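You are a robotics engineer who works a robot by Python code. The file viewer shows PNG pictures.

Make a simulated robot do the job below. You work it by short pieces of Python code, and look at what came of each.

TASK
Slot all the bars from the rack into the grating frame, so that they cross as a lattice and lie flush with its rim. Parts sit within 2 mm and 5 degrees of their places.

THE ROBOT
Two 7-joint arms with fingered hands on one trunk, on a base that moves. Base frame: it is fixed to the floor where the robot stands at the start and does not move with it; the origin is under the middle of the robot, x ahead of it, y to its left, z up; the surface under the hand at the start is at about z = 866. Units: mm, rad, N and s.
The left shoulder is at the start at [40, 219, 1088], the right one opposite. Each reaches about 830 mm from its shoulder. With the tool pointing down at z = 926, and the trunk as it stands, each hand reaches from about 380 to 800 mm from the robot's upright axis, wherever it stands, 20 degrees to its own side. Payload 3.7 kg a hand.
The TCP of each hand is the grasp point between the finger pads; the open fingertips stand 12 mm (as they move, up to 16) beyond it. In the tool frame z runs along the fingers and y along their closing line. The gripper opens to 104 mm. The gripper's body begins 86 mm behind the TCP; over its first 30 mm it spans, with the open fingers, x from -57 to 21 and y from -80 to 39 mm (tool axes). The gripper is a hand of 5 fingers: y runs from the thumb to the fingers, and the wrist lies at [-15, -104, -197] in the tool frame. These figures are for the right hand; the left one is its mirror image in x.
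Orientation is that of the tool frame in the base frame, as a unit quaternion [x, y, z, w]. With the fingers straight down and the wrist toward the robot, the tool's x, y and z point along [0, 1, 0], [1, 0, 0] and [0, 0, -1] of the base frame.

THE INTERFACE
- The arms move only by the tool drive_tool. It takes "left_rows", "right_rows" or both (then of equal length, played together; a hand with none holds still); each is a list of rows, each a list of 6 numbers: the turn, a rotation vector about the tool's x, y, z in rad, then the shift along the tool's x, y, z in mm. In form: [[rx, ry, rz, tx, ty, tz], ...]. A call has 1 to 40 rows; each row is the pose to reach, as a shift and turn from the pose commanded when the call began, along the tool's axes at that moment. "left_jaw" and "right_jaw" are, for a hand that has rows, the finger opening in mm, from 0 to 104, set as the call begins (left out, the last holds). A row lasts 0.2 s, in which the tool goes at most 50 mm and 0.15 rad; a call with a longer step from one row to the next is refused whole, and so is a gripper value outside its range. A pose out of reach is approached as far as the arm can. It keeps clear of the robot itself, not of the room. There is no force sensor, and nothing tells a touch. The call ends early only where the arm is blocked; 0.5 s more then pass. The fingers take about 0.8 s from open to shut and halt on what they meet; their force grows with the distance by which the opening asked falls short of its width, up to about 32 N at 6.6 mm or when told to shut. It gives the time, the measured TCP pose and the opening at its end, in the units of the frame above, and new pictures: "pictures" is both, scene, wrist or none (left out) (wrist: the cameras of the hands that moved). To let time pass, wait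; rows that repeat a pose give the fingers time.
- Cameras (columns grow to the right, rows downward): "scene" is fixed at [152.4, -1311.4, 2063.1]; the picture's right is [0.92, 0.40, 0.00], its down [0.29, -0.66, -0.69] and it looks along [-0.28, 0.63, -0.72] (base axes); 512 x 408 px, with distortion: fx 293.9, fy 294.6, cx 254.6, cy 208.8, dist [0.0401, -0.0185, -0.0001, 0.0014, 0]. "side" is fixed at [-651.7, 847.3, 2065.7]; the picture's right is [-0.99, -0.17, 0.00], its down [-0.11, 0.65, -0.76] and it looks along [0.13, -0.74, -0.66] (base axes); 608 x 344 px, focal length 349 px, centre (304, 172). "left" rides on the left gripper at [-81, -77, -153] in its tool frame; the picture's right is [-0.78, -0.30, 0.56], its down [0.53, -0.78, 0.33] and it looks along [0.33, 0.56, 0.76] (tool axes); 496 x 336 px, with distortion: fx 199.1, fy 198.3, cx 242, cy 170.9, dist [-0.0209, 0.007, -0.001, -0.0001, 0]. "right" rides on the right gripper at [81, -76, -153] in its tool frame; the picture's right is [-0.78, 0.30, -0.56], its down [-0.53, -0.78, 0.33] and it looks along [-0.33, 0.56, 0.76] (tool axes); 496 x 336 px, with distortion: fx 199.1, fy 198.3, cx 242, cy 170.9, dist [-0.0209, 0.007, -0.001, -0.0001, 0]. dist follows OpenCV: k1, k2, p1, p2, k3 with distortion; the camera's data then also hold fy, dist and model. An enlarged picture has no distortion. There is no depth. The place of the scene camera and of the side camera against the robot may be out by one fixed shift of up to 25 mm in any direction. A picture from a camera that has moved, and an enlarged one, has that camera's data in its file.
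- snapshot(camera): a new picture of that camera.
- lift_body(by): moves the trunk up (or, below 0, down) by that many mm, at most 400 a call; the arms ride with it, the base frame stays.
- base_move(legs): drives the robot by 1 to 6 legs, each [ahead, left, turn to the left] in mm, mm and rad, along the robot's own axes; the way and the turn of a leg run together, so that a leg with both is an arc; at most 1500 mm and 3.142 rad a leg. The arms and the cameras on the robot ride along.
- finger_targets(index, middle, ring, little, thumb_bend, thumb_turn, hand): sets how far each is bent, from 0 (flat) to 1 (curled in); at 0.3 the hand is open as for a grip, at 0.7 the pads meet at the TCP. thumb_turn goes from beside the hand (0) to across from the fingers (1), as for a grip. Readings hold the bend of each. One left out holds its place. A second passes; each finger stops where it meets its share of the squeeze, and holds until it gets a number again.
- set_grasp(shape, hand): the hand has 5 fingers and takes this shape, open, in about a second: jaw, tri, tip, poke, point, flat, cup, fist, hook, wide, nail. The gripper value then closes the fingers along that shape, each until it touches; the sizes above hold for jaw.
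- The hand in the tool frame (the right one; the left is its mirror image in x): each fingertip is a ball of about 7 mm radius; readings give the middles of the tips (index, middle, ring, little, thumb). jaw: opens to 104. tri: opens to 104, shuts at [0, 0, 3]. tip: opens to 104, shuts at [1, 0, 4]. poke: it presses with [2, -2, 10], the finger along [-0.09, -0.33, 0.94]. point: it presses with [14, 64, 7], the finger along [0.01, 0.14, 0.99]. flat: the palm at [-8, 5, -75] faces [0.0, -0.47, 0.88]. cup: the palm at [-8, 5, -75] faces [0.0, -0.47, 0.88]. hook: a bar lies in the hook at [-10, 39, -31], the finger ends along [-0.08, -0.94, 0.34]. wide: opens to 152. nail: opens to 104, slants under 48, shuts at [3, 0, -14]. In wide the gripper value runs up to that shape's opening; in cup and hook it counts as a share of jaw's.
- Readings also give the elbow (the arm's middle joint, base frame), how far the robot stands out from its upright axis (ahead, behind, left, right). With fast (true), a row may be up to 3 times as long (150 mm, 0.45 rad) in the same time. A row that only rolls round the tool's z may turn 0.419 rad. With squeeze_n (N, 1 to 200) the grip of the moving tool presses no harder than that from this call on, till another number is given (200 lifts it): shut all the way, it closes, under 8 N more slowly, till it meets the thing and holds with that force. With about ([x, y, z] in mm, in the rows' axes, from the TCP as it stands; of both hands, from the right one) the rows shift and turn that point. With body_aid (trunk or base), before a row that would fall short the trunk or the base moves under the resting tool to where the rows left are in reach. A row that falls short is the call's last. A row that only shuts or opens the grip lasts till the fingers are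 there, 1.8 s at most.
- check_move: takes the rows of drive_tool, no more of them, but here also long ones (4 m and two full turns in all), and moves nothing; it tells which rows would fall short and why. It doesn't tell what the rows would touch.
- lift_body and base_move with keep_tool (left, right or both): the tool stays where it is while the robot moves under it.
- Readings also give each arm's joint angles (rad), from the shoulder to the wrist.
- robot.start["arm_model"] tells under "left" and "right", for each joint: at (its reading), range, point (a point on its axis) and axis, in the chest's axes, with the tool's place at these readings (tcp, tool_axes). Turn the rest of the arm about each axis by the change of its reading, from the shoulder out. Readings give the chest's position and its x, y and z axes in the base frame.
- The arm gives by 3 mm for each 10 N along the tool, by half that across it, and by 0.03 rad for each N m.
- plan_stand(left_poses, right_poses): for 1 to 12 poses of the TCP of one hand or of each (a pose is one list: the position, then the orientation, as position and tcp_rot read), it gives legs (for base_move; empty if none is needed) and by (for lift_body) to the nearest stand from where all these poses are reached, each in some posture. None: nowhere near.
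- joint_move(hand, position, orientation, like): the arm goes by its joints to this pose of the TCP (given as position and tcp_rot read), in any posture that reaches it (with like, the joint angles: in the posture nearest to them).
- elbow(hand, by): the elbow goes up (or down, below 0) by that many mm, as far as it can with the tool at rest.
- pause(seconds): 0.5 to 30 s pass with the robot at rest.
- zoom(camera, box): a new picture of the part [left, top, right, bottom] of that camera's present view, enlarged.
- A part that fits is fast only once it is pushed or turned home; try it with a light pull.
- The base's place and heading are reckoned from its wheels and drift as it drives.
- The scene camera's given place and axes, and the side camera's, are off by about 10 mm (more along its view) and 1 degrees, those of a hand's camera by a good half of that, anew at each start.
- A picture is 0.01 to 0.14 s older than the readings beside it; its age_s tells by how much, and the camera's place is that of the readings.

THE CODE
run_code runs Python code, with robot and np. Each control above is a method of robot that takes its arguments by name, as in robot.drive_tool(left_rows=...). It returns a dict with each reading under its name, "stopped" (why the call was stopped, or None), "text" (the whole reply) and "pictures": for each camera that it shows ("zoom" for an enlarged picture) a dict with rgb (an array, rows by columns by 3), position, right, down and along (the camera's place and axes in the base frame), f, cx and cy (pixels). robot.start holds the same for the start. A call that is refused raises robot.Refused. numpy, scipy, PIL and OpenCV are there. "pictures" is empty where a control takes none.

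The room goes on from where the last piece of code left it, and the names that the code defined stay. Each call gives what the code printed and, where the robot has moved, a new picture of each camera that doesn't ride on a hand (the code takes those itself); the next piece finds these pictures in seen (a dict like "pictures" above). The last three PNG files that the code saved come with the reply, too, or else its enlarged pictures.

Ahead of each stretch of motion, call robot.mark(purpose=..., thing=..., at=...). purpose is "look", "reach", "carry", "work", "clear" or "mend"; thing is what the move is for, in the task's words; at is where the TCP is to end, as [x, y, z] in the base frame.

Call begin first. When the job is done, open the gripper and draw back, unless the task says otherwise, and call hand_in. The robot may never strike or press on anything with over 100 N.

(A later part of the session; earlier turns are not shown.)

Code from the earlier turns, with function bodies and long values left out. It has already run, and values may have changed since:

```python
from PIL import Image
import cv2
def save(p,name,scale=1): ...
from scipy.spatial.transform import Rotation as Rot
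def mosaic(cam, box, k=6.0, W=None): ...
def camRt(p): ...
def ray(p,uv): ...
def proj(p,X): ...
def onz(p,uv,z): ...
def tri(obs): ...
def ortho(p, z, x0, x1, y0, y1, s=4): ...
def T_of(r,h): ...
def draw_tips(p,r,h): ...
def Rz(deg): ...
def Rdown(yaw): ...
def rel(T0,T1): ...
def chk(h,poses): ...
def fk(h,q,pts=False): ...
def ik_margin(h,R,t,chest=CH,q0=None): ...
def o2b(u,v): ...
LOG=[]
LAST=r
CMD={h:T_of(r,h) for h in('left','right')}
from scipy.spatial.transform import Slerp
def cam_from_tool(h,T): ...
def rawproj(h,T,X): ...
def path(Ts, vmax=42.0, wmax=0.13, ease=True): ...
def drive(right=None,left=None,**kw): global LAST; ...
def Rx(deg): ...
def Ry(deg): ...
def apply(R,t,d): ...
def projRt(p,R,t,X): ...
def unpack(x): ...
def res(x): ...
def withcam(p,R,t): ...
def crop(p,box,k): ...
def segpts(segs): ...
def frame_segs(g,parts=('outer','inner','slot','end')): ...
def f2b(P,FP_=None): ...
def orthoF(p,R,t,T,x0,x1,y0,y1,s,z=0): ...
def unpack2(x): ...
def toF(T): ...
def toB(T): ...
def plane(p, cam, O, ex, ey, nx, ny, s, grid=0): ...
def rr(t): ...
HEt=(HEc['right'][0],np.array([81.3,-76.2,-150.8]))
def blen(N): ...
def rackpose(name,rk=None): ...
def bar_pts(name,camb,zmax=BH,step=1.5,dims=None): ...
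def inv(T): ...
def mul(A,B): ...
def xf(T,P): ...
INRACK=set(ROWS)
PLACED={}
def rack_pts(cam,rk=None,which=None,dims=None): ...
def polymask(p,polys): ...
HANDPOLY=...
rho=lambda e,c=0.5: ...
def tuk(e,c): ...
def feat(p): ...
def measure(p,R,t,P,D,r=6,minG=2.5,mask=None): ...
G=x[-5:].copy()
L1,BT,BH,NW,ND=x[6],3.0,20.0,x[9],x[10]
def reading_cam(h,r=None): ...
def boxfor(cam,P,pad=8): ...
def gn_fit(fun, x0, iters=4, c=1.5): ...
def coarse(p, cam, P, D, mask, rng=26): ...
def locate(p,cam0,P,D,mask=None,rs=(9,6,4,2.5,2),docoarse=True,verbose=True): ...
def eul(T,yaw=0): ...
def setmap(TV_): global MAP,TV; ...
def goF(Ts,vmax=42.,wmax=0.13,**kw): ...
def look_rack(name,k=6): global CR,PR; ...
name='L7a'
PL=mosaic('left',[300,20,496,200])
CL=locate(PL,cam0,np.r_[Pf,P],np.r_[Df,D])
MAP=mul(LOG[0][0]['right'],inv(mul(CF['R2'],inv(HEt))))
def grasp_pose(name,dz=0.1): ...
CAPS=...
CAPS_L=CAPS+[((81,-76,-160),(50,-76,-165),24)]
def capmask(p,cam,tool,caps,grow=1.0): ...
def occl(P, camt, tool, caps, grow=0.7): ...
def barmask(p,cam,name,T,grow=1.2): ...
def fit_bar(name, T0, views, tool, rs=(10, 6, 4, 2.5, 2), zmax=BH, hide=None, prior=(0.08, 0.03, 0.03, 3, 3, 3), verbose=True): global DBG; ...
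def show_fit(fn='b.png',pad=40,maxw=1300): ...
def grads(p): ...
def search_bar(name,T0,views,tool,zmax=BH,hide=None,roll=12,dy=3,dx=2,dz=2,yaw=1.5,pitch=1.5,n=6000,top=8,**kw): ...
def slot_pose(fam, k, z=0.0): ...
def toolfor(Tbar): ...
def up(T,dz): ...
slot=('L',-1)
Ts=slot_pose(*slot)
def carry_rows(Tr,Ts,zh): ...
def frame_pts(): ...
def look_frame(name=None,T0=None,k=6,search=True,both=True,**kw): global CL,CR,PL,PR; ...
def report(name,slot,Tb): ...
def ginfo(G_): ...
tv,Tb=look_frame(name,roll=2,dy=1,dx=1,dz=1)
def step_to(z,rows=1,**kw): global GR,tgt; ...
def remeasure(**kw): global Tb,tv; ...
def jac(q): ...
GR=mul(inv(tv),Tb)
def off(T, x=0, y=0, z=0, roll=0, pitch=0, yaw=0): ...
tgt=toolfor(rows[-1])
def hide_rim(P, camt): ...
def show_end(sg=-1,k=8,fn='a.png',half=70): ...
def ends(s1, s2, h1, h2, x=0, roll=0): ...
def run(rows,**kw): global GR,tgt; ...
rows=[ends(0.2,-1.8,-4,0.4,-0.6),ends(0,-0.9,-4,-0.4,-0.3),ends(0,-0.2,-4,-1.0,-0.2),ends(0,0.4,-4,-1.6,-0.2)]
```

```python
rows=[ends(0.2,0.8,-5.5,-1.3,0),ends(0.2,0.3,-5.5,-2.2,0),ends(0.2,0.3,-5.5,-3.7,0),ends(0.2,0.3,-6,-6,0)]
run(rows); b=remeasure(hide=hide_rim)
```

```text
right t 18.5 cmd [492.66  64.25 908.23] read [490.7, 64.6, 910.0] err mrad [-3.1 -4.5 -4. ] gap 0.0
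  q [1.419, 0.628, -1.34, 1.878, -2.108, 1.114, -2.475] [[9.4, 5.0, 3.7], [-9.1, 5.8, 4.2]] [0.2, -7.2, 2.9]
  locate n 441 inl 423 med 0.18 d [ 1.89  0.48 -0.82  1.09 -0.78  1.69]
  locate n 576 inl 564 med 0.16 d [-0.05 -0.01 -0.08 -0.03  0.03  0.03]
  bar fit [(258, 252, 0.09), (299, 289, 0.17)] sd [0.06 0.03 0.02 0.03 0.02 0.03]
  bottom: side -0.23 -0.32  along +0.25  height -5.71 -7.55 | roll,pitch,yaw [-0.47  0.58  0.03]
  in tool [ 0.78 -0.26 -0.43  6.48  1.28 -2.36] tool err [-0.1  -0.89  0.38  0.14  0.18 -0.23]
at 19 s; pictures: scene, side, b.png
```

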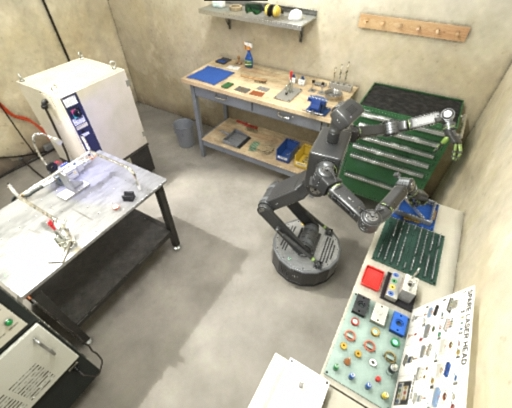

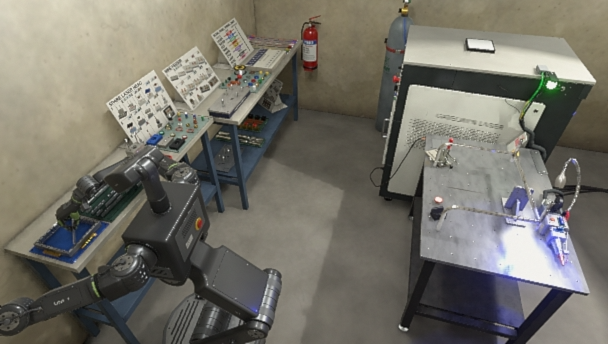

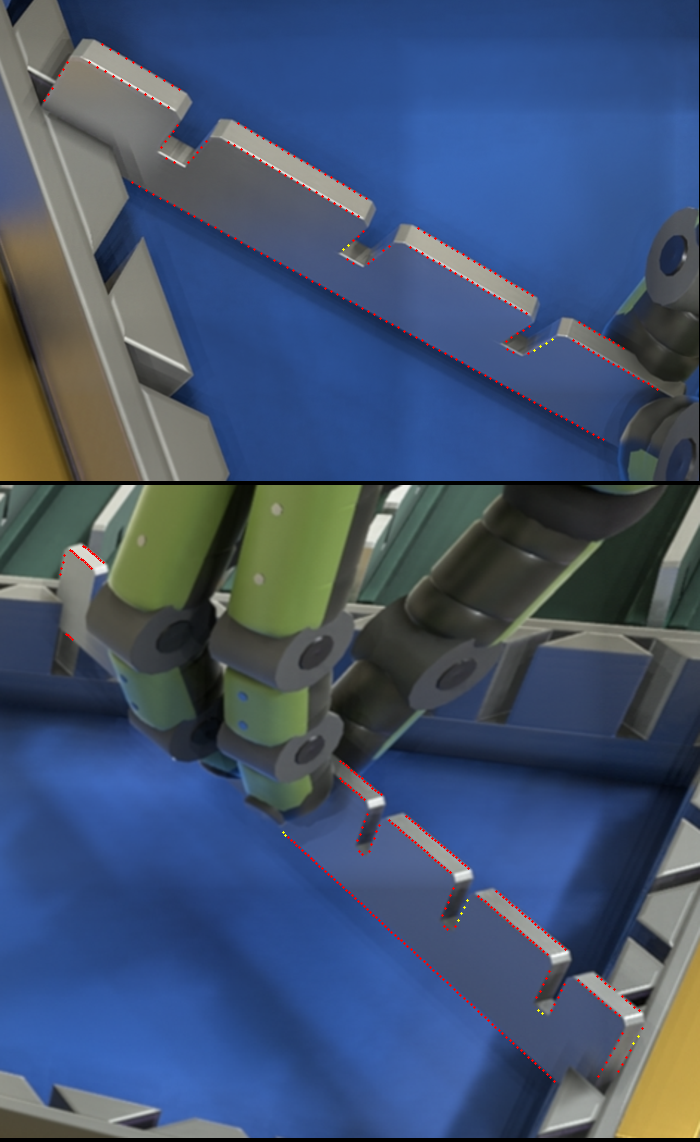

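```python
rows=[ends(0,0,-10,-10.5),ends(0,0,-15,-15),ends(0,0,-18.5,-18.5),ends(0,0,-19.8,-19.8)]
run(rows); b=remeasure(hide=hide_rim)
```

```text
right t 19.7 cmd [492.99  64.56 895.06] read [490.8, 65.6, 895.4] err mrad [ 1.7 -0.5 -3.4] gap 0.0
  q [1.401, 0.621, -1.356, 1.869, -2.129, 1.105, -2.475] [[9.4, 5.0, 3.7], [-8.1, 6.9, 3.9]] [0.2, -6.8, 2.6]
  locate n 425 inl 397 med 0.18 d [ 1.95 -0.63 -1.07  2.54 -0.17  1.2 ]
  locate n 564 inl 547 med 0.16 d [ 0.06 -0.07  0.09  0.06 -0.02 -0.13]
  bar fit [(242, 240, 0.11), (269, 264, 0.11)] sd [0.07 0.03 0.02 0.03 0.02 0.03]
  bottom: side -0.34 +0.23  along +0.04  height -19.56 -20.03 | roll,pitch,yaw [ 0.54  0.15 -0.18]
  in tool [ 0.91 -0.25 -0.32  6.83  1.22 -2.61] tool err [-0.13  0.12 -0.09  0.19  0.2   0.08]
at 20 s; pictures: scene, side, b.png
```

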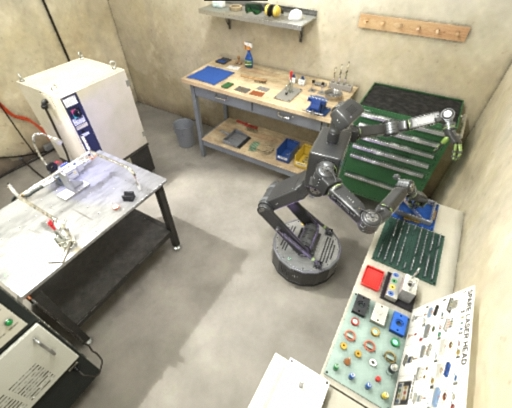

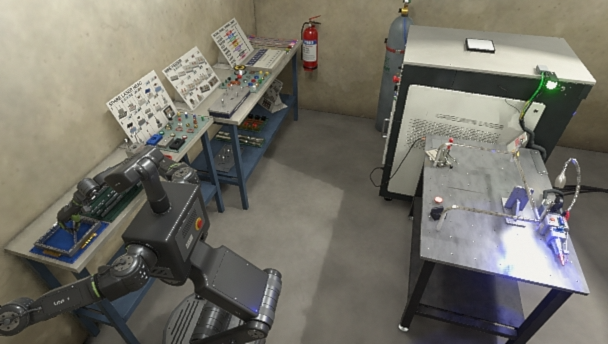

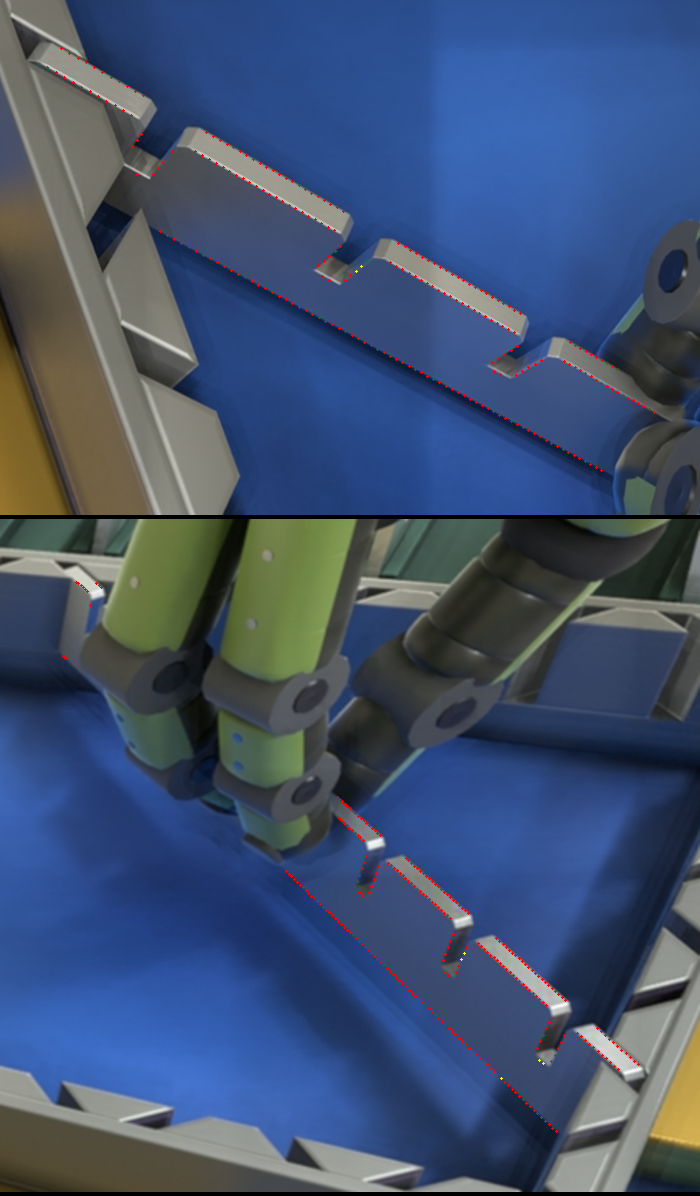

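```python
def mk(t,e,yaw=0): return Rdown(yaw)@Rot.from_rotvec(np.radians(e)).as_matrix(),np.array(t,float)
PAIRS=[(LOG[4][0]['right'],mk([-89.08,-225.4,-9.93],[-4.92,-0.03,0.18])),(LOG[5][0]['right'],mk([-91.72,-226.17,22.55],[-10.36,0.42,-0.27])),(CMD['right'],tv)]
def predmap(T):
    # F pose -> commanded pose, from past pairs (kernel regression of the residuals)
    Y=[];X=[]
    def ft(T): return np.r_[T[1]/250,np.arctan2(T[0][1,1],T[0][0,1])/1.0]
    for c,v in PAIRS:
        b=toB(v); Y.append(np.r_[Rot.from_matrix(c[0]@b[0].T).as_rotvec(),c[1]-b[1]]); X.append(ft(v))
    X=np.array(X);Y=np.array(Y); m=Y.mean(0); K=lambda A,B:np.exp(-0.5*((A[:,None]-B[None])**2).sum(2))
    y=m+(K(ft(T)[None],X)@np.linalg.solve(K(X,X)+0.25*np.eye(len(X)),Y-m))[0]; b=toB(T)
    return Rot.from_rotvec(y[:3]).as_matrix()@b[0],b[1]+y[3:]
def arc(A,B,lift,tail=(0.7,0.25)):
    d=np.linalg.norm((B[1]-A[1])[:2]); ang=(Rot.from_matrix(A[0]).inv()*Rot.from_matrix(B[0])).magnitude()
    n=max(3,int(np.ceil(max(d/43,ang/0.135)+1.7))); sl=Slerp([0,1],Rot.from_matrix(np.array([A[0],B[0]])))
    w=np.ones(n); w[0]=0.45; w[-2],w[-1]=tail; U=np.cumsum(w)/w.sum(); out=[]
    for u in U[:-1]:
        t=A[1]*(1-u)+B[1]*u; t[2]+=lift*np.sin(np.pi*u)**0.6; out.append((sl(u).as_matrix(),t))
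    return out+[B]
TILT=8.0
def grasp_pose(name,dz=-0.3):
    Tb=rackpose(name); return (Tb[0]@Rx(-TILT),Tb[1]+[0,0,dz])
def label(n): return '%s-notch %s bar'%(n[1],'lower' if n[0]=='L' else 'upper')
def fl(v): return [round(float(a),1) for a in v]
def release_and_next(nxt,hold=True):
    global tv,name
    A=CMD['right']; H=predmap(up(grasp_pose(nxt),15)); zup=max(6,17-tv[1][2])
    if hold:
        robot.mark(purpose='clear',thing=label(name),at=fl(up(A,zup)[1]))
        drive(right=[A,up(A,zup*0.4),up(A,zup)],right_jaw=9)
    robot.mark(purpose='reach',thing=label(nxt),at=fl(toB(grasp_pose(nxt))[1]))
    drive(right=arc(CMD['right'],H,14))
    name=nxt; tv=look_rack(name); PAIRS.append((CMD['right'],tv)); print('  hover err',ginfo(mul(inv(up(grasp_pose(nxt),15)),tv)))
def check_placed(n,sl,T0=None,show=True):
    global PL,CL,name
    P,D=frame_pts(); PL=mosaic('left',boxfor(CL,np.r_[P,P+[0,0,15]],4)); T0=slot_pose(*sl) if T0 is None else T0
    m=capmask(PL,CL,tv,CAPS_L,3)|barmask(PL,CL,n,T0,2); CL=locate(PL,CL,P,D,m,rs=(4,2.5,2),verbose=False)
    keep=name; name=n
    T=fit_bar(n,T0,[(PL,CL,CAPS_L)],tv,rs=(4,2.5,2),hide=hide_rim,prior=(.02,.01,.003,.4,.3,2)); name=keep
    print('  placed',n,end=''); report(n,sl,T); PLACED[n]=(sl,T)
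    if show: save(PL,'a.png',0.75)
prev=(name,slot); release_and_next('L9'); check_placed(*prev)
```

```text
right t 21.4 cmd [492.99  64.56 912.14] read [490.5, 66.6, 912.8] err mrad [ 1.7 -0.5 -3.4] gap 8.9
right t 24.1 cmd [ 564.45 -177.39  899.16] read [563.9, -174.0, 901.7] err mrad [ 0.7  1.6 -4.7] gap 8.9
  locate n 597 inl 579 med 0.17 d [ 1.69  1.52 -0.45  0.73 -0.96  0.1 ]
  tool F [  83.62 -247.18    5.72] rot [-8.12 -0.01 -0.04]  bar in tool [-3.15 -2.94 15.53]
  hover err [ 3.15  0.86 -0.98 -0.12 -0.01 -0.04]
  bar fit [(541, 534, 0.08)] sd [0.11 0.08 0.06 0.26 0.21 0.26]
  placed L7a  bottom: side -0.10 -0.15  along +0.06  height -19.65 -19.78 | roll,pitch,yaw [0.07 0.04 0.02]
at 24 s; pictures: scene, side, a.png
```

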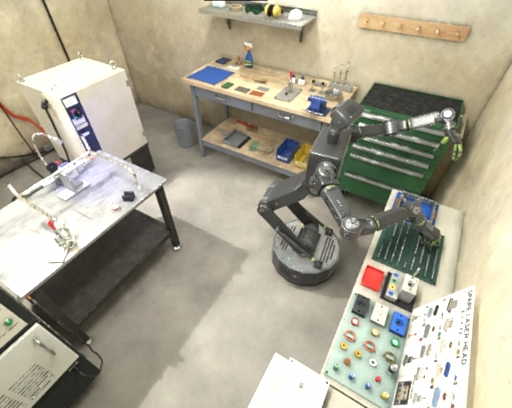

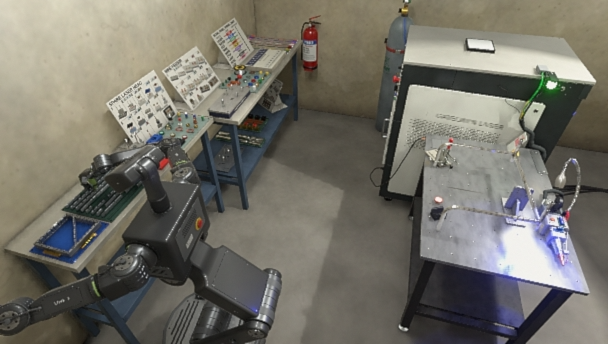

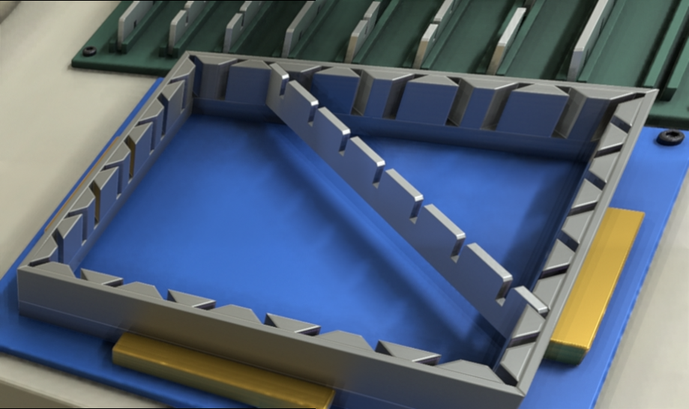

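```python
def descend(bias=(0,0,0)):
    global tv
    setmap(tv); Tg=grasp_pose(name); Tc=(Tg[0],Tg[1]+bias)
    drive(right=[mul(MAP,up(Tc,11)),mul(MAP,up(Tc,3.5)),mul(MAP,Tc)])
    tv=look_rack(name); e=ginfo(mul(inv(Tg),tv)); print('  grasp err',e,'F',tv[1]-Tg[1],LAST['right_fingertips'][:2],LAST['right_fingertips'][4]); PAIRS.append((CMD['right'],tv))
    crop(PR,(880,700,1400,1200),1).save('b.png'); return e
e=descend((0,1.0,0))
```

```text
right t 25.2 cmd [ 563.5  -179.41  883.06] read [563.2, -175.3, 885.5] err mrad [-1.5 -1.5 -4.2] gap 8.9
  locate n 545 inl 523 med 0.2 d [ 2.5   0.53 -1.03  0.24 -0.89 -0.08]
  tool F [  81.98 -249.31  -10.13] rot [-8.13 -0.05  0.  ]  bar in tool [-1.03  0.93  0.08]
  grasp err [ 1.03 -0.89 -0.37 -0.13 -0.05 -0.  ] F [-0.93  1.03  0.25] [[7.9, 10.8, 4.0], [-8.1, 11.2, 4.0]] [-0.7, -12.4, 3.0]
at 25 s; pictures: scene, side, b.png
```

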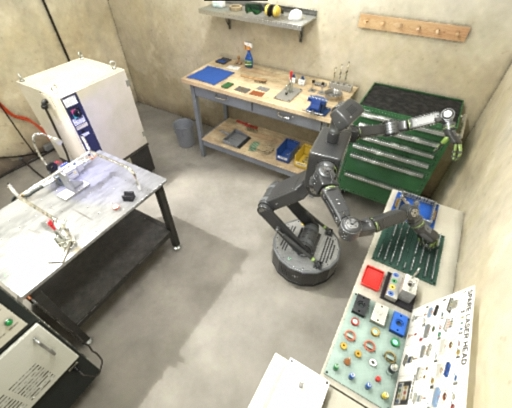

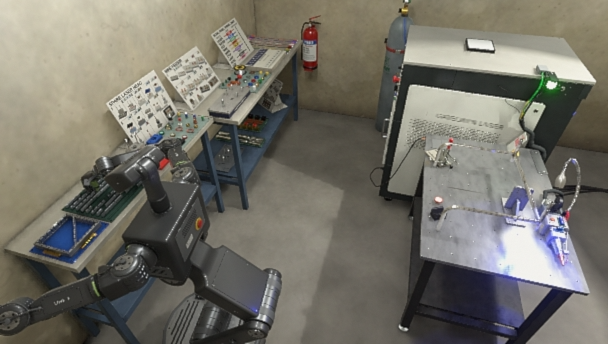

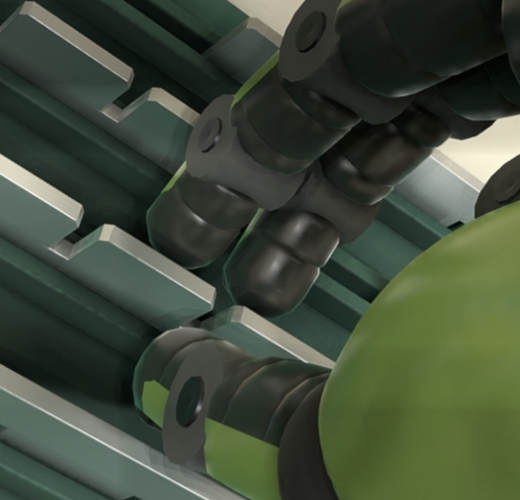

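```python
def close():
    global tv,Tb,GR
    r=drive(right=[CMD['right']],right_jaw=0,squeeze_n=SQ); print('  tips',r['right_fingertips'][:2],r['right_fingertips'][4])
    tv=look_rack(name); Tb=search_bar(name,rackpose(name),[(PR,CR,CAPS)],tv,zmax=12.5,roll=7,dy=2,dx=1.5,dz=1,yaw=0.5,pitch=1); GR=mul(inv(tv),Tb)
    print('  bar in rack',ginfo(mul(inv(rackpose(name)),Tb)),'in tool',ginfo(GR))
def carry(sl,zh=10,drift=(0,0,0)):
    global slot,Ts,tv,Tb,GR,tgt
    slot=sl; Ts=slot_pose(*sl); Tr=rackpose(name); setmap(tv)
    robot.mark(purpose='carry',thing=label(name),at=fl(toB(toolfor(Ts))[1]))
    W=[mul(MAP,toolfor(up(Tr,z))) for z in(4,16,33)]
    GR=(GR[0]@Rot.from_rotvec(np.radians(drift)).as_matrix(),GR[1]); tgt=toolfor(up(Ts,BH+zh))
    W+=arc(W[-1],predmap(tgt),20)
    r=drive(right=W); INRACK.discard(name); print('  q',r['right_joint angles'],r['right_fingertips'][:2],r['right_fingertips'][4])
    b=remeasure(roll=6,dy=2,dx=1.5,dz=1.5,yaw=4,pitch=4,n=15000); PAIRS.append((CMD['right'],tv)); return b
SQ=15
close(); b=carry(('L',0),10,(0,1,-1.5))
```

```text
right t 26.5 cmd [ 563.5  -179.41  883.06] read [563.5, -175.2, 885.2] err mrad [-0.1 -0.1 -5.5] gap 1.1
  tips [[8.6, 5.6, 4.1], [-8.9, 6.7, 3.6]] [0.7, -7.5, 2.0]
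  locate n 513 inl 446 med 0.24 d [ 2.43  0.57 -1.22 -0.09 -0.78  0.03]
  tool F [  82.11 -249.1   -10.7 ] rot [-8.1  -0.04 -0.06]  bar in tool [-1.23  0.87 -0.5 ]
  bar fit [(230, 224, 0.08)] sd [0.32 0.19 0.12 0.05 0.17 0.25]
  bar in rack [-0.37 -0.71 -0.78 -3.14  0.33  0.12] in tool [-1.6   0.28 -1.37  4.96  0.36  0.2 ]
right t 29.7 cmd [510.96  81.9  923.42] read [509.3, 82.6, 923.1] err mrad [ 3.8 -4.4  0.5] gap 1.0
  q [1.454, 0.525, -1.316, 1.747, -2.054, 1.168, -2.553] [[8.6, 5.6, 4.1], [-8.9, 6.7, 3.6]] [0.7, -7.5, 2.0]
  locate n 358 inl 347 med 0.12 d [ 1.14  0.5  -0.84  2.46  0.46  0.73]
  locate n 562 inl 541 med 0.18 d [ 0.94  0.26 -0.83 -0.49  1.25  0.07]
  bar fit [(341, 330, 0.12), (407, 395, 0.16)] sd [0.05 0.02 0.01 0.02 0.02 0.03]
  bottom: side +6.99 -7.60  along -0.66  height +5.56 +12.44 | roll,pitch,yaw [ 1.14 -1.66  3.61]
  in tool [-1.47  0.31 -1.34  6.03 -0.17  1.99] tool err [-0.2  -0.01  1.    0.09 -0.24  0.26]
at 30 s; pictures: scene, side, b.png
```

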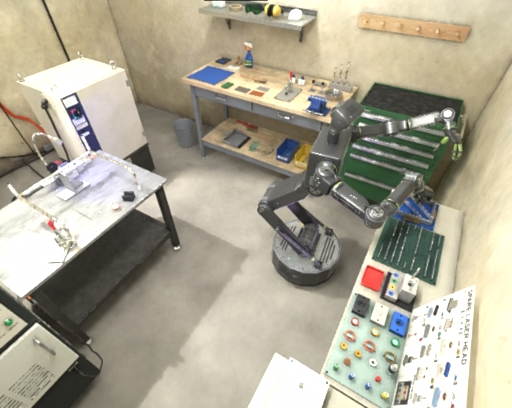

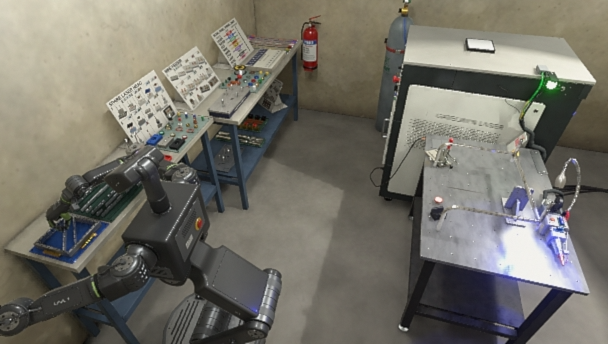

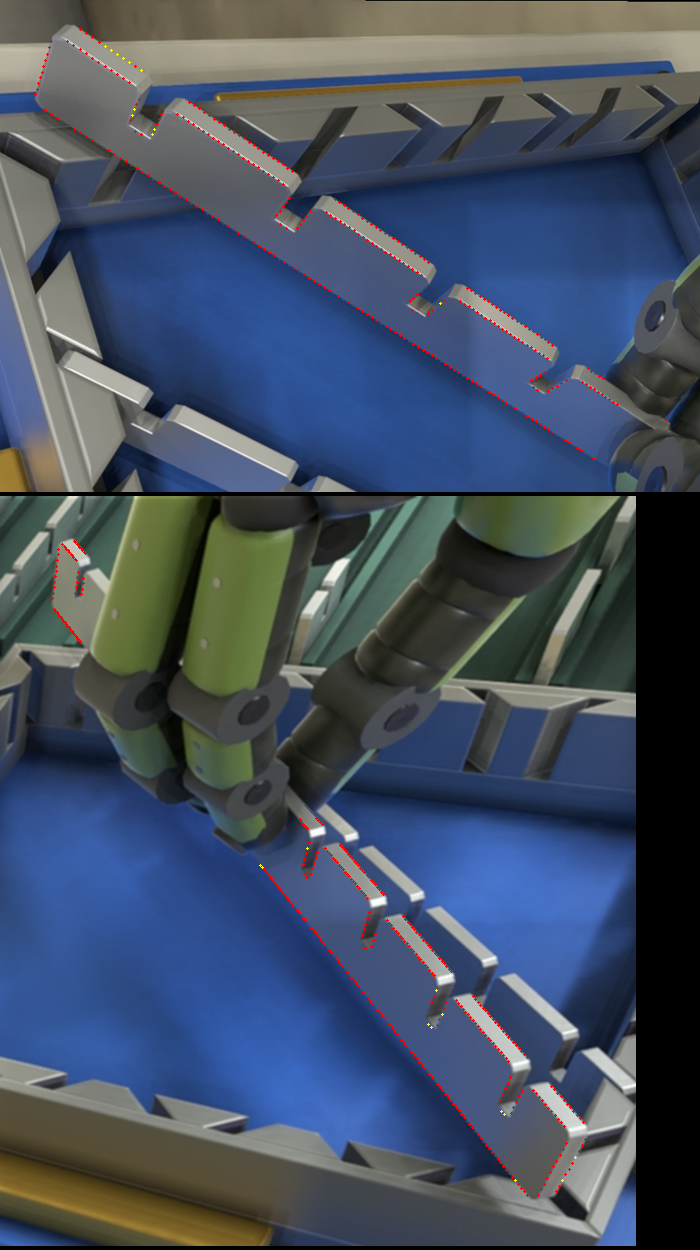

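```python
run([ends(0,0,6,6),ends(0,0,2.5,2.5)]); b=remeasure()
```

```text
right t 30.6 cmd [510.75  81.94 916.97] read [508.4, 84.3, 918.8] err mrad [ 0.6 -2.2 -1.6] gap 1.0
  q [1.422, 0.552, -1.3, 1.735, -2.002, 1.096, -2.648] [[8.6, 5.6, 4.1], [-8.9, 6.7, 3.6]] [0.7, -7.5, 2.0]
  locate n 352 inl 337 med 0.18 d [ 0.32 -0.2   0.2   3.12 -1.58  0.59]
  locate n 554 inl 536 med 0.17 d [ 0.37  0.21  0.35  0.05 -0.11  0.13]
  bar fit [(338, 329, 0.12), (444, 431, 0.16)] sd [0.05 0.02 0.01 0.02 0.02 0.02]
  bottom: side -0.01 +0.88  along +0.66  height +4.57 +3.48 | roll,pitch,yaw [-0.12  0.27 -0.22]
  in tool [-1.48  0.25 -1.39  6.06 -0.13  2.11] tool err [ 0.56  0.63 -1.43 -0.15  0.26 -0.31]
at 31 s; pictures: scene, side, b.png
```

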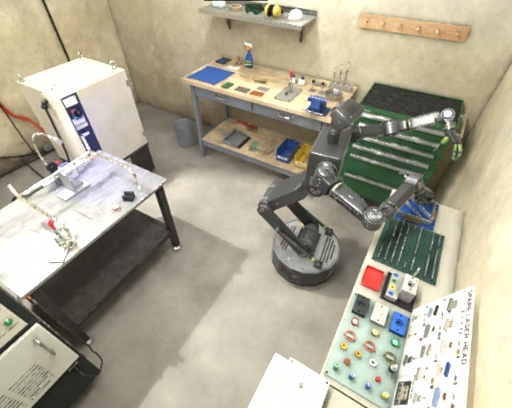

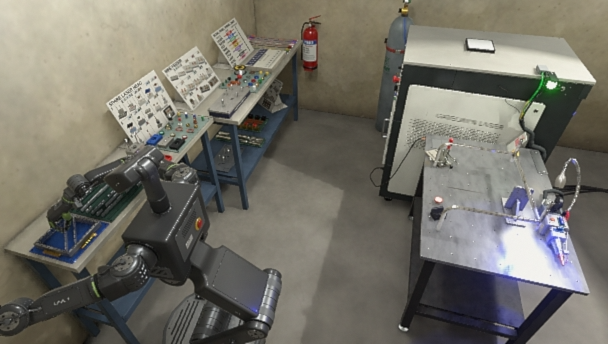

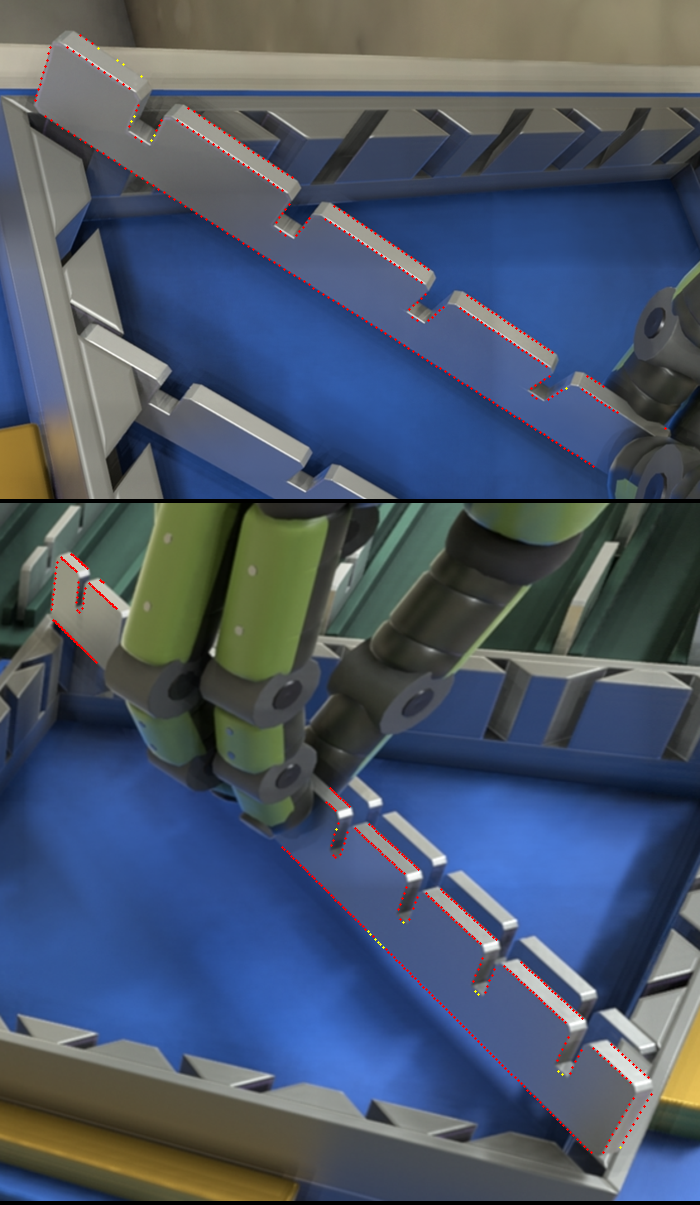

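```python
prevq=None; rowsE=[]
for c,r_ in LOG:
    q=np.array(r_['right_joint angles']); Rc=np.array(r_['chest axes']).T; U,_,Vt=np.linalg.svd(Rc); Tch=(U@Vt,np.array(r_['chest position']))
    Tf=mul(Tch,fk('right',q)); E=np.array(rel(c['right'],Tf)); J=jac(q); eq=np.linalg.pinv(J)@E
    dq=(q-prevq)*1e3 if prevq is not None else q*0; prevq=q
    print('%5.1f'%r_['t'],'E',(E*[1e3,1e3,1e3,1,1,1]).round(1),'eq',(eq*1e3).round(0),'dq',dq.round(0))
```

```text
5.4 E [-1.1 -0.6 -4.9  2.7 -3.4 -3.8] eq [10. -6.  5. 11. 11. 14.  6.] dq [ 0.  0. -0.  0. -0.  0. -0.]
  6.7 E [-8.8  0.5 -6.6  1.4 -1.3 -5.5] eq [10.  1.  7. 11.  6.  7. -1.] dq [ -99.   29.  -53.    8. -131.  -90.   23.]
  7.4 E [-21.9  -2.9  -0.2   1.7  -0.8  -6.3] eq [  9.  -2.   5.  19. -11.  16.  12.] dq [  0.  -9.  -3.   7. -12.  17.  17.]
  8.1 E [-1.7 -2.8  1.2  0.6 -1.8 -2.8] eq [ 6. -2.  3.  9.  5. 14.  4.] dq [ -30.   27.  -12.   51. -107.  -24.   39.]
  9.2 E [ 0.5 -2.   1.4  1.1 -1.9 -2.6] eq [ 6. -4.  3.  7.  7. 14.  5.] dq [ 0. -2.  0. -2.  2.  0.  0.]
 10.2 E [-1.6  1.9 -7.2  0.1 -2.3 -4.3] eq [ 8.  8.  7. 11. 14.  1. -5.] dq [ 37.  35.  43.  73. -16.  20.  12.]
 13.2 E [-4.2 -8.1 -6.1  3.6  1.7 -4.2] eq [ 9. -9.  1.  6. -4. 11.  5.] dq [ 115. -553.  -78. -563.  244. -401. -670.]
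 13.9 E [-0.1 -6.4 -0.4  3.5  1.3 -4.1] eq [ 10. -11.   1.   3.  -2.  15.  10.] dq [ 14. -21. -14.  -2. -10.  52.  26.]
 14.3 E [-5.  -6.6 -2.4  2.8  0.5 -4.5] eq [ 8. -5.  2.  9. -5. 11.  9.] dq [ -5.   7.   0.   5.  -5. -10.  -7.]
 15.0 E [-0.2 -4.3 -7.   4.4  0.8 -4. ] eq [  9. -10.   1.   5.   2.  12.   4.] dq [ 3. -9. -2. -9.  8.  5. -3.]
 16.3 E [-2.1 -5.7 -3.5  3.5 -1.  -5. ] eq [ 9. -3.  2. 14. -1. 15.  9.] dq [ -7.   9.  -2.  13. -19.  -3.  14.]
 17.4 E [-2.9 -9.7 -1.1  4.  -0.7 -3.4] eq [  7.  -6.  -1.  15. -11.  15.  17.] dq [ -1.  -7.   0. -23.  30. -13. -32.]
 18.5 E [-1.8 -7.1 -4.9  4.1 -1.3 -3.7] eq [ 7. -3.  0. 16. -5. 13. 11.] dq [ -9.   8.   6.  -7.  23. -13.  -7.]
 19.7 E [ 2.3 -2.5 -4.6  4.1 -1.2 -3.5] eq [ 7. -4.  1. 11.  3. 13.  7.] dq [-18.  -7. -16.  -9. -21.  -9.   0.]
 21.4 E [ 2.4 -1.6 -3.4  4.7 -1.4 -2.8] eq [ 6. -5.  1. 12.  1. 13. 11.] dq [30. -3. 16.  0. 35. 26. -5.]
 24.1 E [-2.1 -0.1 -5.9  4.6 -1.7 -5.2] eq [ 9. -4.  2. 13.  3. 14.  3.] dq [ -54.  331.   38. -124. -199.   75.  305.]
 25.2 E [-2.5 -0.3 -3.2  3.6 -3.2 -4.8] eq [ 6.  1.  2. 20. -0. 15.  9.] dq [-33.  11. -10.   7. -28. -28.  20.]
 26.5 E [-3.3  0.3 -6.7  4.8 -2.7 -4.7] eq [ 6. -1.  2. 19. -0. 13.  6.] dq [ 0. -2.  0. -1.  0. -2. -2.]
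 29.7 E [ 2.7 -7.  -0.4  4.6 -1.5 -1.9] eq [ 6. -6. -3. 14. -7. 14. 17.] dq [ 110. -433.   -4.   -4.  267.   -8. -396.]
 30.6 E [ 1.2 -3.3 -3.2  3.9 -0.7 -2.4] eq [ 5. -3. -0. 11. -3.  9. 10.] dq [-32.  27.  16. -12.  52. -72. -95.]
at 31 s; pictures: none, as the robot has not moved
```

```python
def enter(b,depth=-4,gain=0.65):
    s1,s2,x=b[0,1]*(1-gain),b[1,1]*(1-gain),b[2,0]*(1-gain); h=-(b[0,2]+b[1,2])/2
    hs=[h_ for h_ in (min(h-0.8,2.5),0.3,-1.5) if h_<h-0.5]+[depth]
    run([ends(s1,s2,z,z,x) for z in hs]); return remeasure(hide=hide_rim,yaw=2.5,pitch=3)
b=enter(b)
```

```text
right t 31.7 cmd [510.78  81.55 908.94] read [509.4, 82.8, 913.4] err mrad [-0.5 -4.5 -3.9] gap 0.0
  q [1.417, 0.55, -1.307, 1.737, -2.016, 1.093, -2.644] [[7.2, 3.8, 2.4], [-9.6, 3.3, 2.6]] [-0.2, -3.1, 1.3]
  locate n 298 inl 232 med 0.44 d [-3.97 -1.64 -6.66  2.53 -2.38  0.94]
  locate n 542 inl 525 med 0.16 d [ 0.06 -0.35  0.05  0.36 -0.07 -0.42]
  bar fit [(221, 131, 0.77), (289, 249, 0.07)] sd [0.12 0.03 0.02 0.04 0.03 0.04]
  bottom: side +1.37 -5.78  along +0.61  height -2.29 -1.05 | roll,pitch,yaw [ 1.11 -0.29  1.76]
  in tool [-0.73 -1.29  0.38  6.76  0.08  4.02] tool err [-0.19 -0.15 -4.27  0.43 -0.55 -0.13]
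at 32 s; pictures: scene, side, b.png
```

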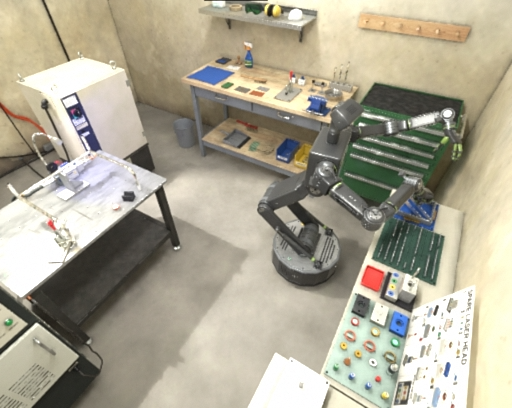

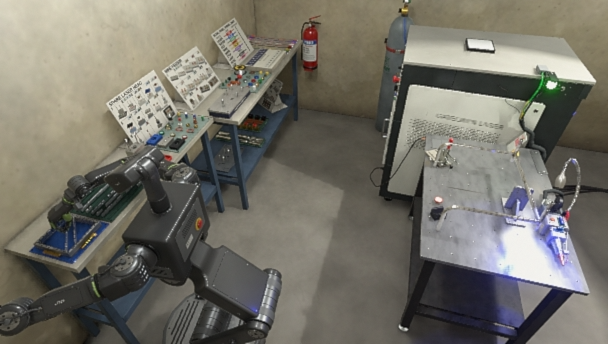

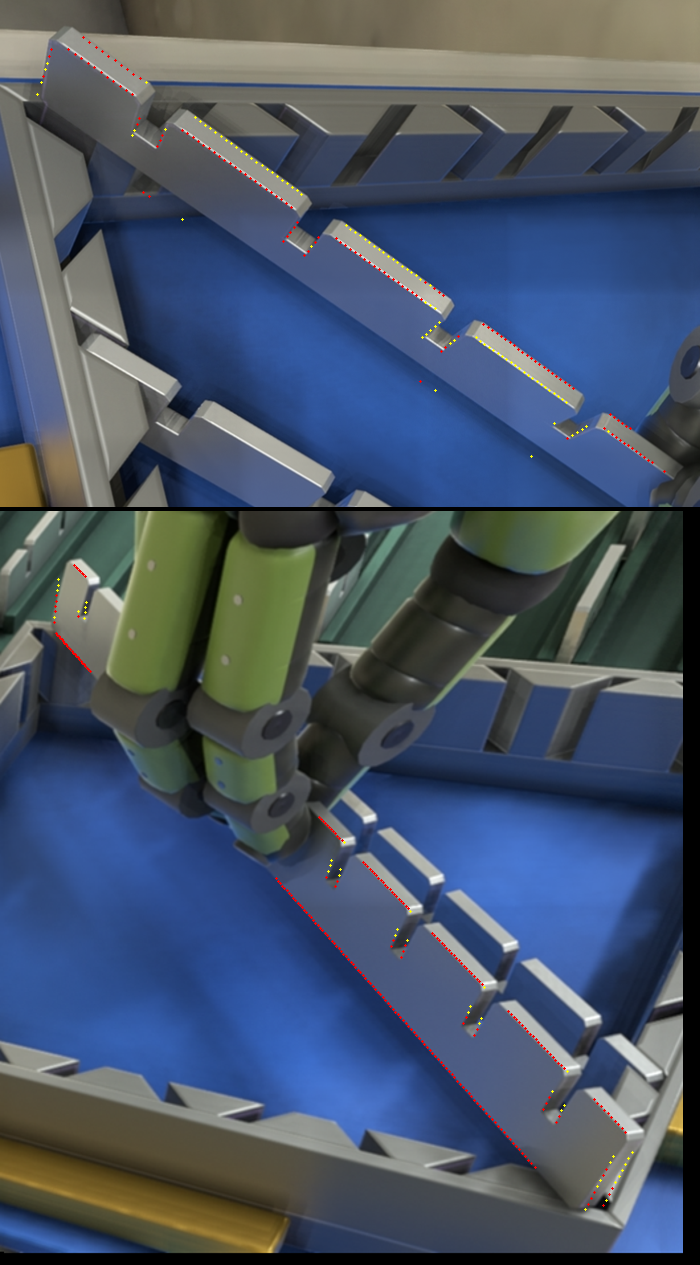

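```python
T0=up(Ts,BH)
P,D=frame_pts(); cam0=CR; m=polymask(PR,[HANDPOLY])|capmask(PR,CR,tv,CAPS,2)|barmask(PR,CR,name,Tb,5)|barmask(PR,CR,'L7a',PLACED['L7a'][1],1)
CR=locate(PR,reading_cam('right'),P,D,m); tv=mul(CR,inv(HEt)); print(ginfo(mul(inv(tgt),tv)))
Tb=search_bar(name,off(Ts,0,-2,BH),[(PR,CR,CAPS),(PL,CL,CAPS_L)],tv,roll=25,dy=6,dx=2,dz=3,yaw=3,pitch=2,n=40000,prior=(.3,.03,.03,3,3,3)); report(name,slot,Tb); print(ginfo(mul(inv(tv),Tb))); show_fit(maxw=1200)
c=projRt(PR,*CR,tv[1]).astype(int); crop(PR,(c[0]-220,c[1]-200,c[0]+200,c[1]+180),2.2).save('a.png')
```

```text
locate n 344 inl 314 med 0.19 d [ 3.48 -1.64 -0.83  2.13 -0.66  1.93]
[-0.34  0.08 -2.87 -0.01 -0.24 -0.12]
  bar fit [(359, 339, 0.08), (411, 401, 0.13)] sd [0.05 0.02 0.01 0.03 0.02 0.02]
  bottom: side +3.11 -4.91  along +0.54  height -0.07 -0.07 | roll,pitch,yaw [-7.61 -0.13  1.97]
[-0.6  -3.1  -2.64 -1.53 -0.28  4.24]
at 32 s; pictures: b.png, a.png
```

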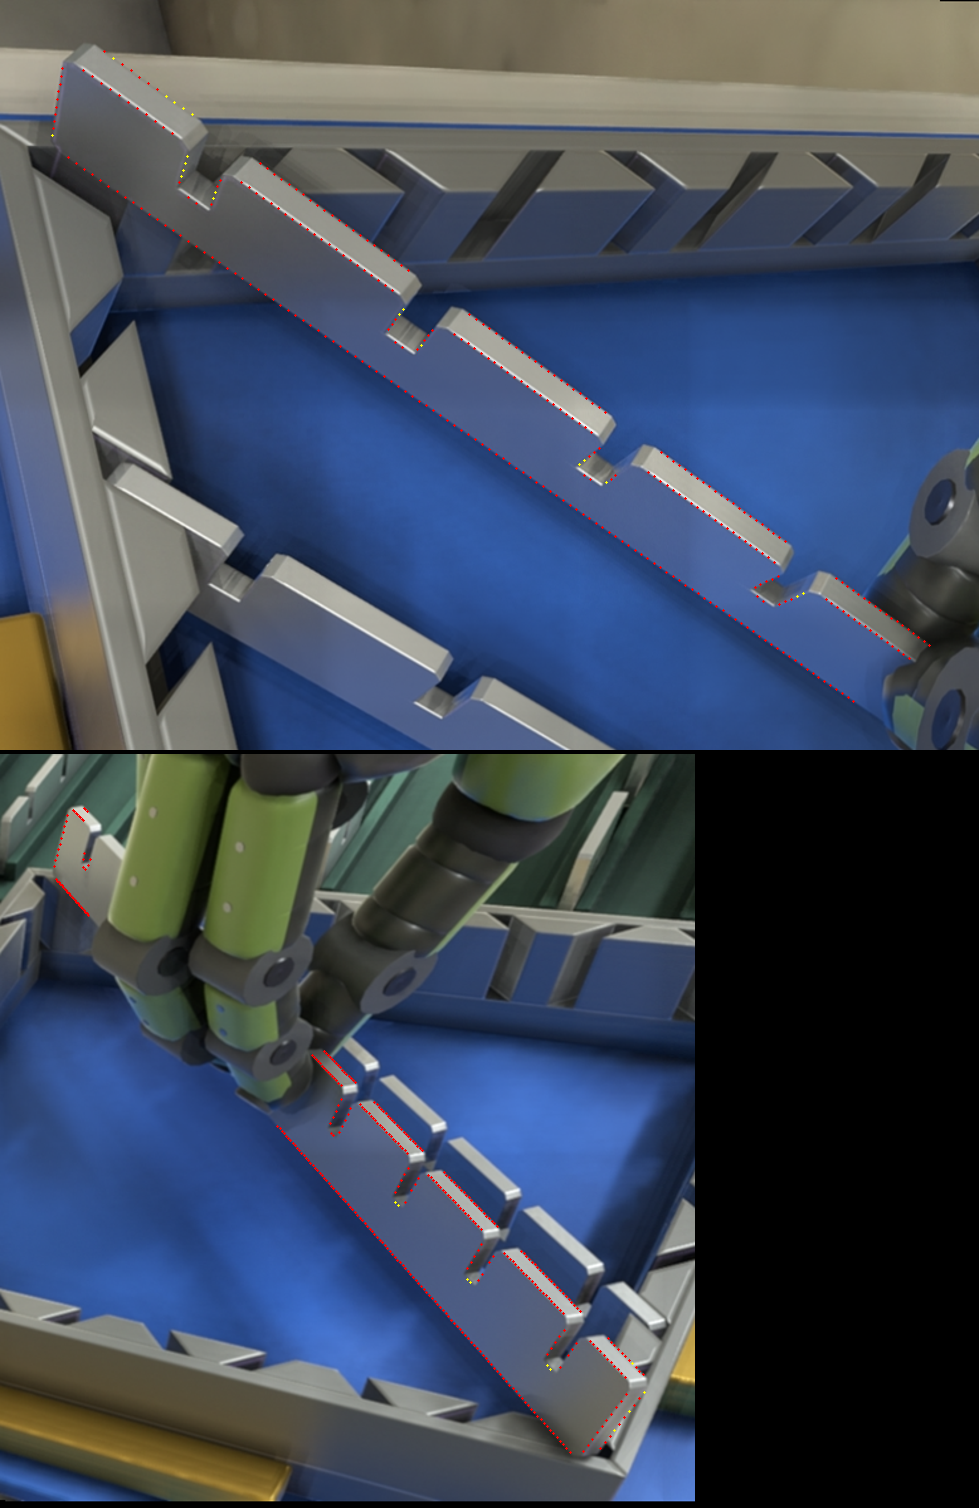

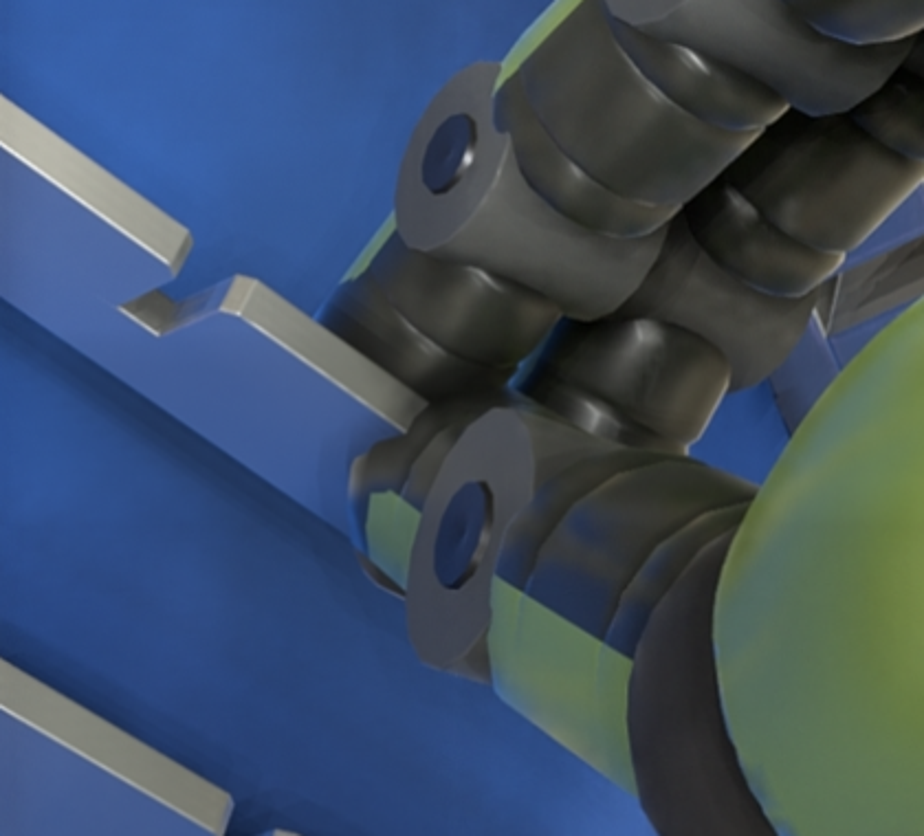

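```python
GR=mul(inv(tv),Tb)
robot.mark(purpose='mend',thing=label(name),at=fl(toB(toolfor(up(Ts,BH+3)))[1]))
tgt=toolfor(ends(0,0,3,3)); r=drive(right=[mul(MAP,up(tv,3)),mul(MAP,tgt)]); print(r['right_fingertips'][:2],r['right_fingertips'][4])
def look_frame(name=None,T0=None,k=6,search=True,**kw):
    global PR,CR,PL,CL
    P,D=frame_pts(); cam0=reading_cam('right'); tool0=mul(cam0,inv(HEt))
    Q=P[~occl(P,cam0[1],tool0,CAPS)]
    if name: Q=np.r_[Q,xf(mul(tool0,GR) if T0 is None else T0,[[blen(int(name[1]))/2,0,0],[blen(int(name[1]))/2,0,20],[-15,0,0],[-15,0,20]])]
    bx=boxfor(cam0,Q); bx[2]=min(bx[2],400)
    PR=mosaic('right',bx,k); PL=mosaic('left',boxfor(CL,np.r_[P,P+[0,0,35]],4),k)
    Tg_=(mul(tool0,GR) if T0 is None else T0) if name else None
    # the wall's foot and the blue plate's edges steady the fit
    hm=polymask(PR,[HANDPOLY])|capmask(PR,cam0,tool0,CAPS,2)
    for it in range(2):
        m=hm|barmask(PR,cam0 if it==0 else CR,name,Tg_,3 if it==0 else 1.2) if name else hm
        if it==0:
            c=[locate(PR,cam0,P,D,m,verbose=False,rs=rs_) for rs_ in((9,6,4,2.5,2),(5,3,2))]+[locate(PR,apply(*cam0,np.array([2e-3,-5e-4,-1e-3,2.2,-.4,1.3])),P,D,m,verbose=False,docoarse=False,rs=(10,7,4,2.5,2))]
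            def sc(c_):
                mm,n,w=measure(PR,*c_,P,D,r=2,mask=m); return (w*(np.abs(((projRt(PR,*c_,P)-mm)*n).sum(1))<0.6)).sum()
            CR=max(c,key=sc)
        else: CR=locate(PR,CR,P,D,m,docoarse=False,rs=(3,2))
        tv=mul(CR,inv(HEt))
        if name and it==0 and T0 is None: Tg_=mul(tv,GR)
        m=capmask(PL,CL,tv,CAPS_L,3)
        if name: m|=barmask(PL,CL,name,Tg_,2)
        CL=locate(PL,CL,P,D,m,rs=(4,2.5,2),docoarse=(it==0),verbose=(it==1)); views=[(PR,CR,CAPS),(PL,CL,CAPS_L)]
        if not name: return tv,None
        if it==0:
            Tg_=search_bar(name,Tg_,views,tv,verbose=False,prior=(.2,.05,.05,3,3,3),**kw); T_,M,e=DBG
            if (np.abs(e)<1).mean()<0.9:
                print('  wide search'); kw2={**kw,**dict(roll=20,dy=5,dx=2,dz=3,yaw=4,pitch=4,n=40000)}
                T2=search_bar(name,Tg_,views,tv,verbose=False,prior=(.3,.05,.05,3,3,3),**kw2)
                if (np.abs(DBG[2])<1).sum()>(np.abs(e)<1).sum(): Tg_=T2
        else: Tg_=fit_bar(name,Tg_,views,tv,rs=(2.5,2),hide=kw.get('hide'))
    return tv,Tg_
b=remeasure(roll=8,dy=3,yaw=4,pitch=3,n=20000)
```

```text
right t 32.6 cmd [513.66  82.7  914.64] read [511.3, 84.1, 917.1] err mrad [ 1.4 -5.5  0.3] gap 0.0
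[[7.2, 3.8, 2.4], [-9.6, 3.3, 2.6]] [-0.2, -3.1, 1.3]
  locate n 389 inl 371 med 0.14 d [ 0.03 -0.01 -0.    0.    0.01  0.  ]
  locate n 559 inl 541 med 0.18 d [ 0.05  0.08 -0.   -0.02  0.02  0.04]
  bar fit [(360, 347, 0.07), (405, 393, 0.25)] sd [0.05 0.02 0.01 0.02 0.02 0.03]
  bottom: side -4.17 +3.91  along +0.14  height +0.81 +2.90 | roll,pitch,yaw [-0.27 -0.51 -1.99]
  in tool [-0.75 -3.17 -2.37 -1.8  -0.56  2.12] tool err [ 0.45 -0.1   0.88  0.03 -0.26  0.14]
at 33 s; pictures: scene, side, b.png
```

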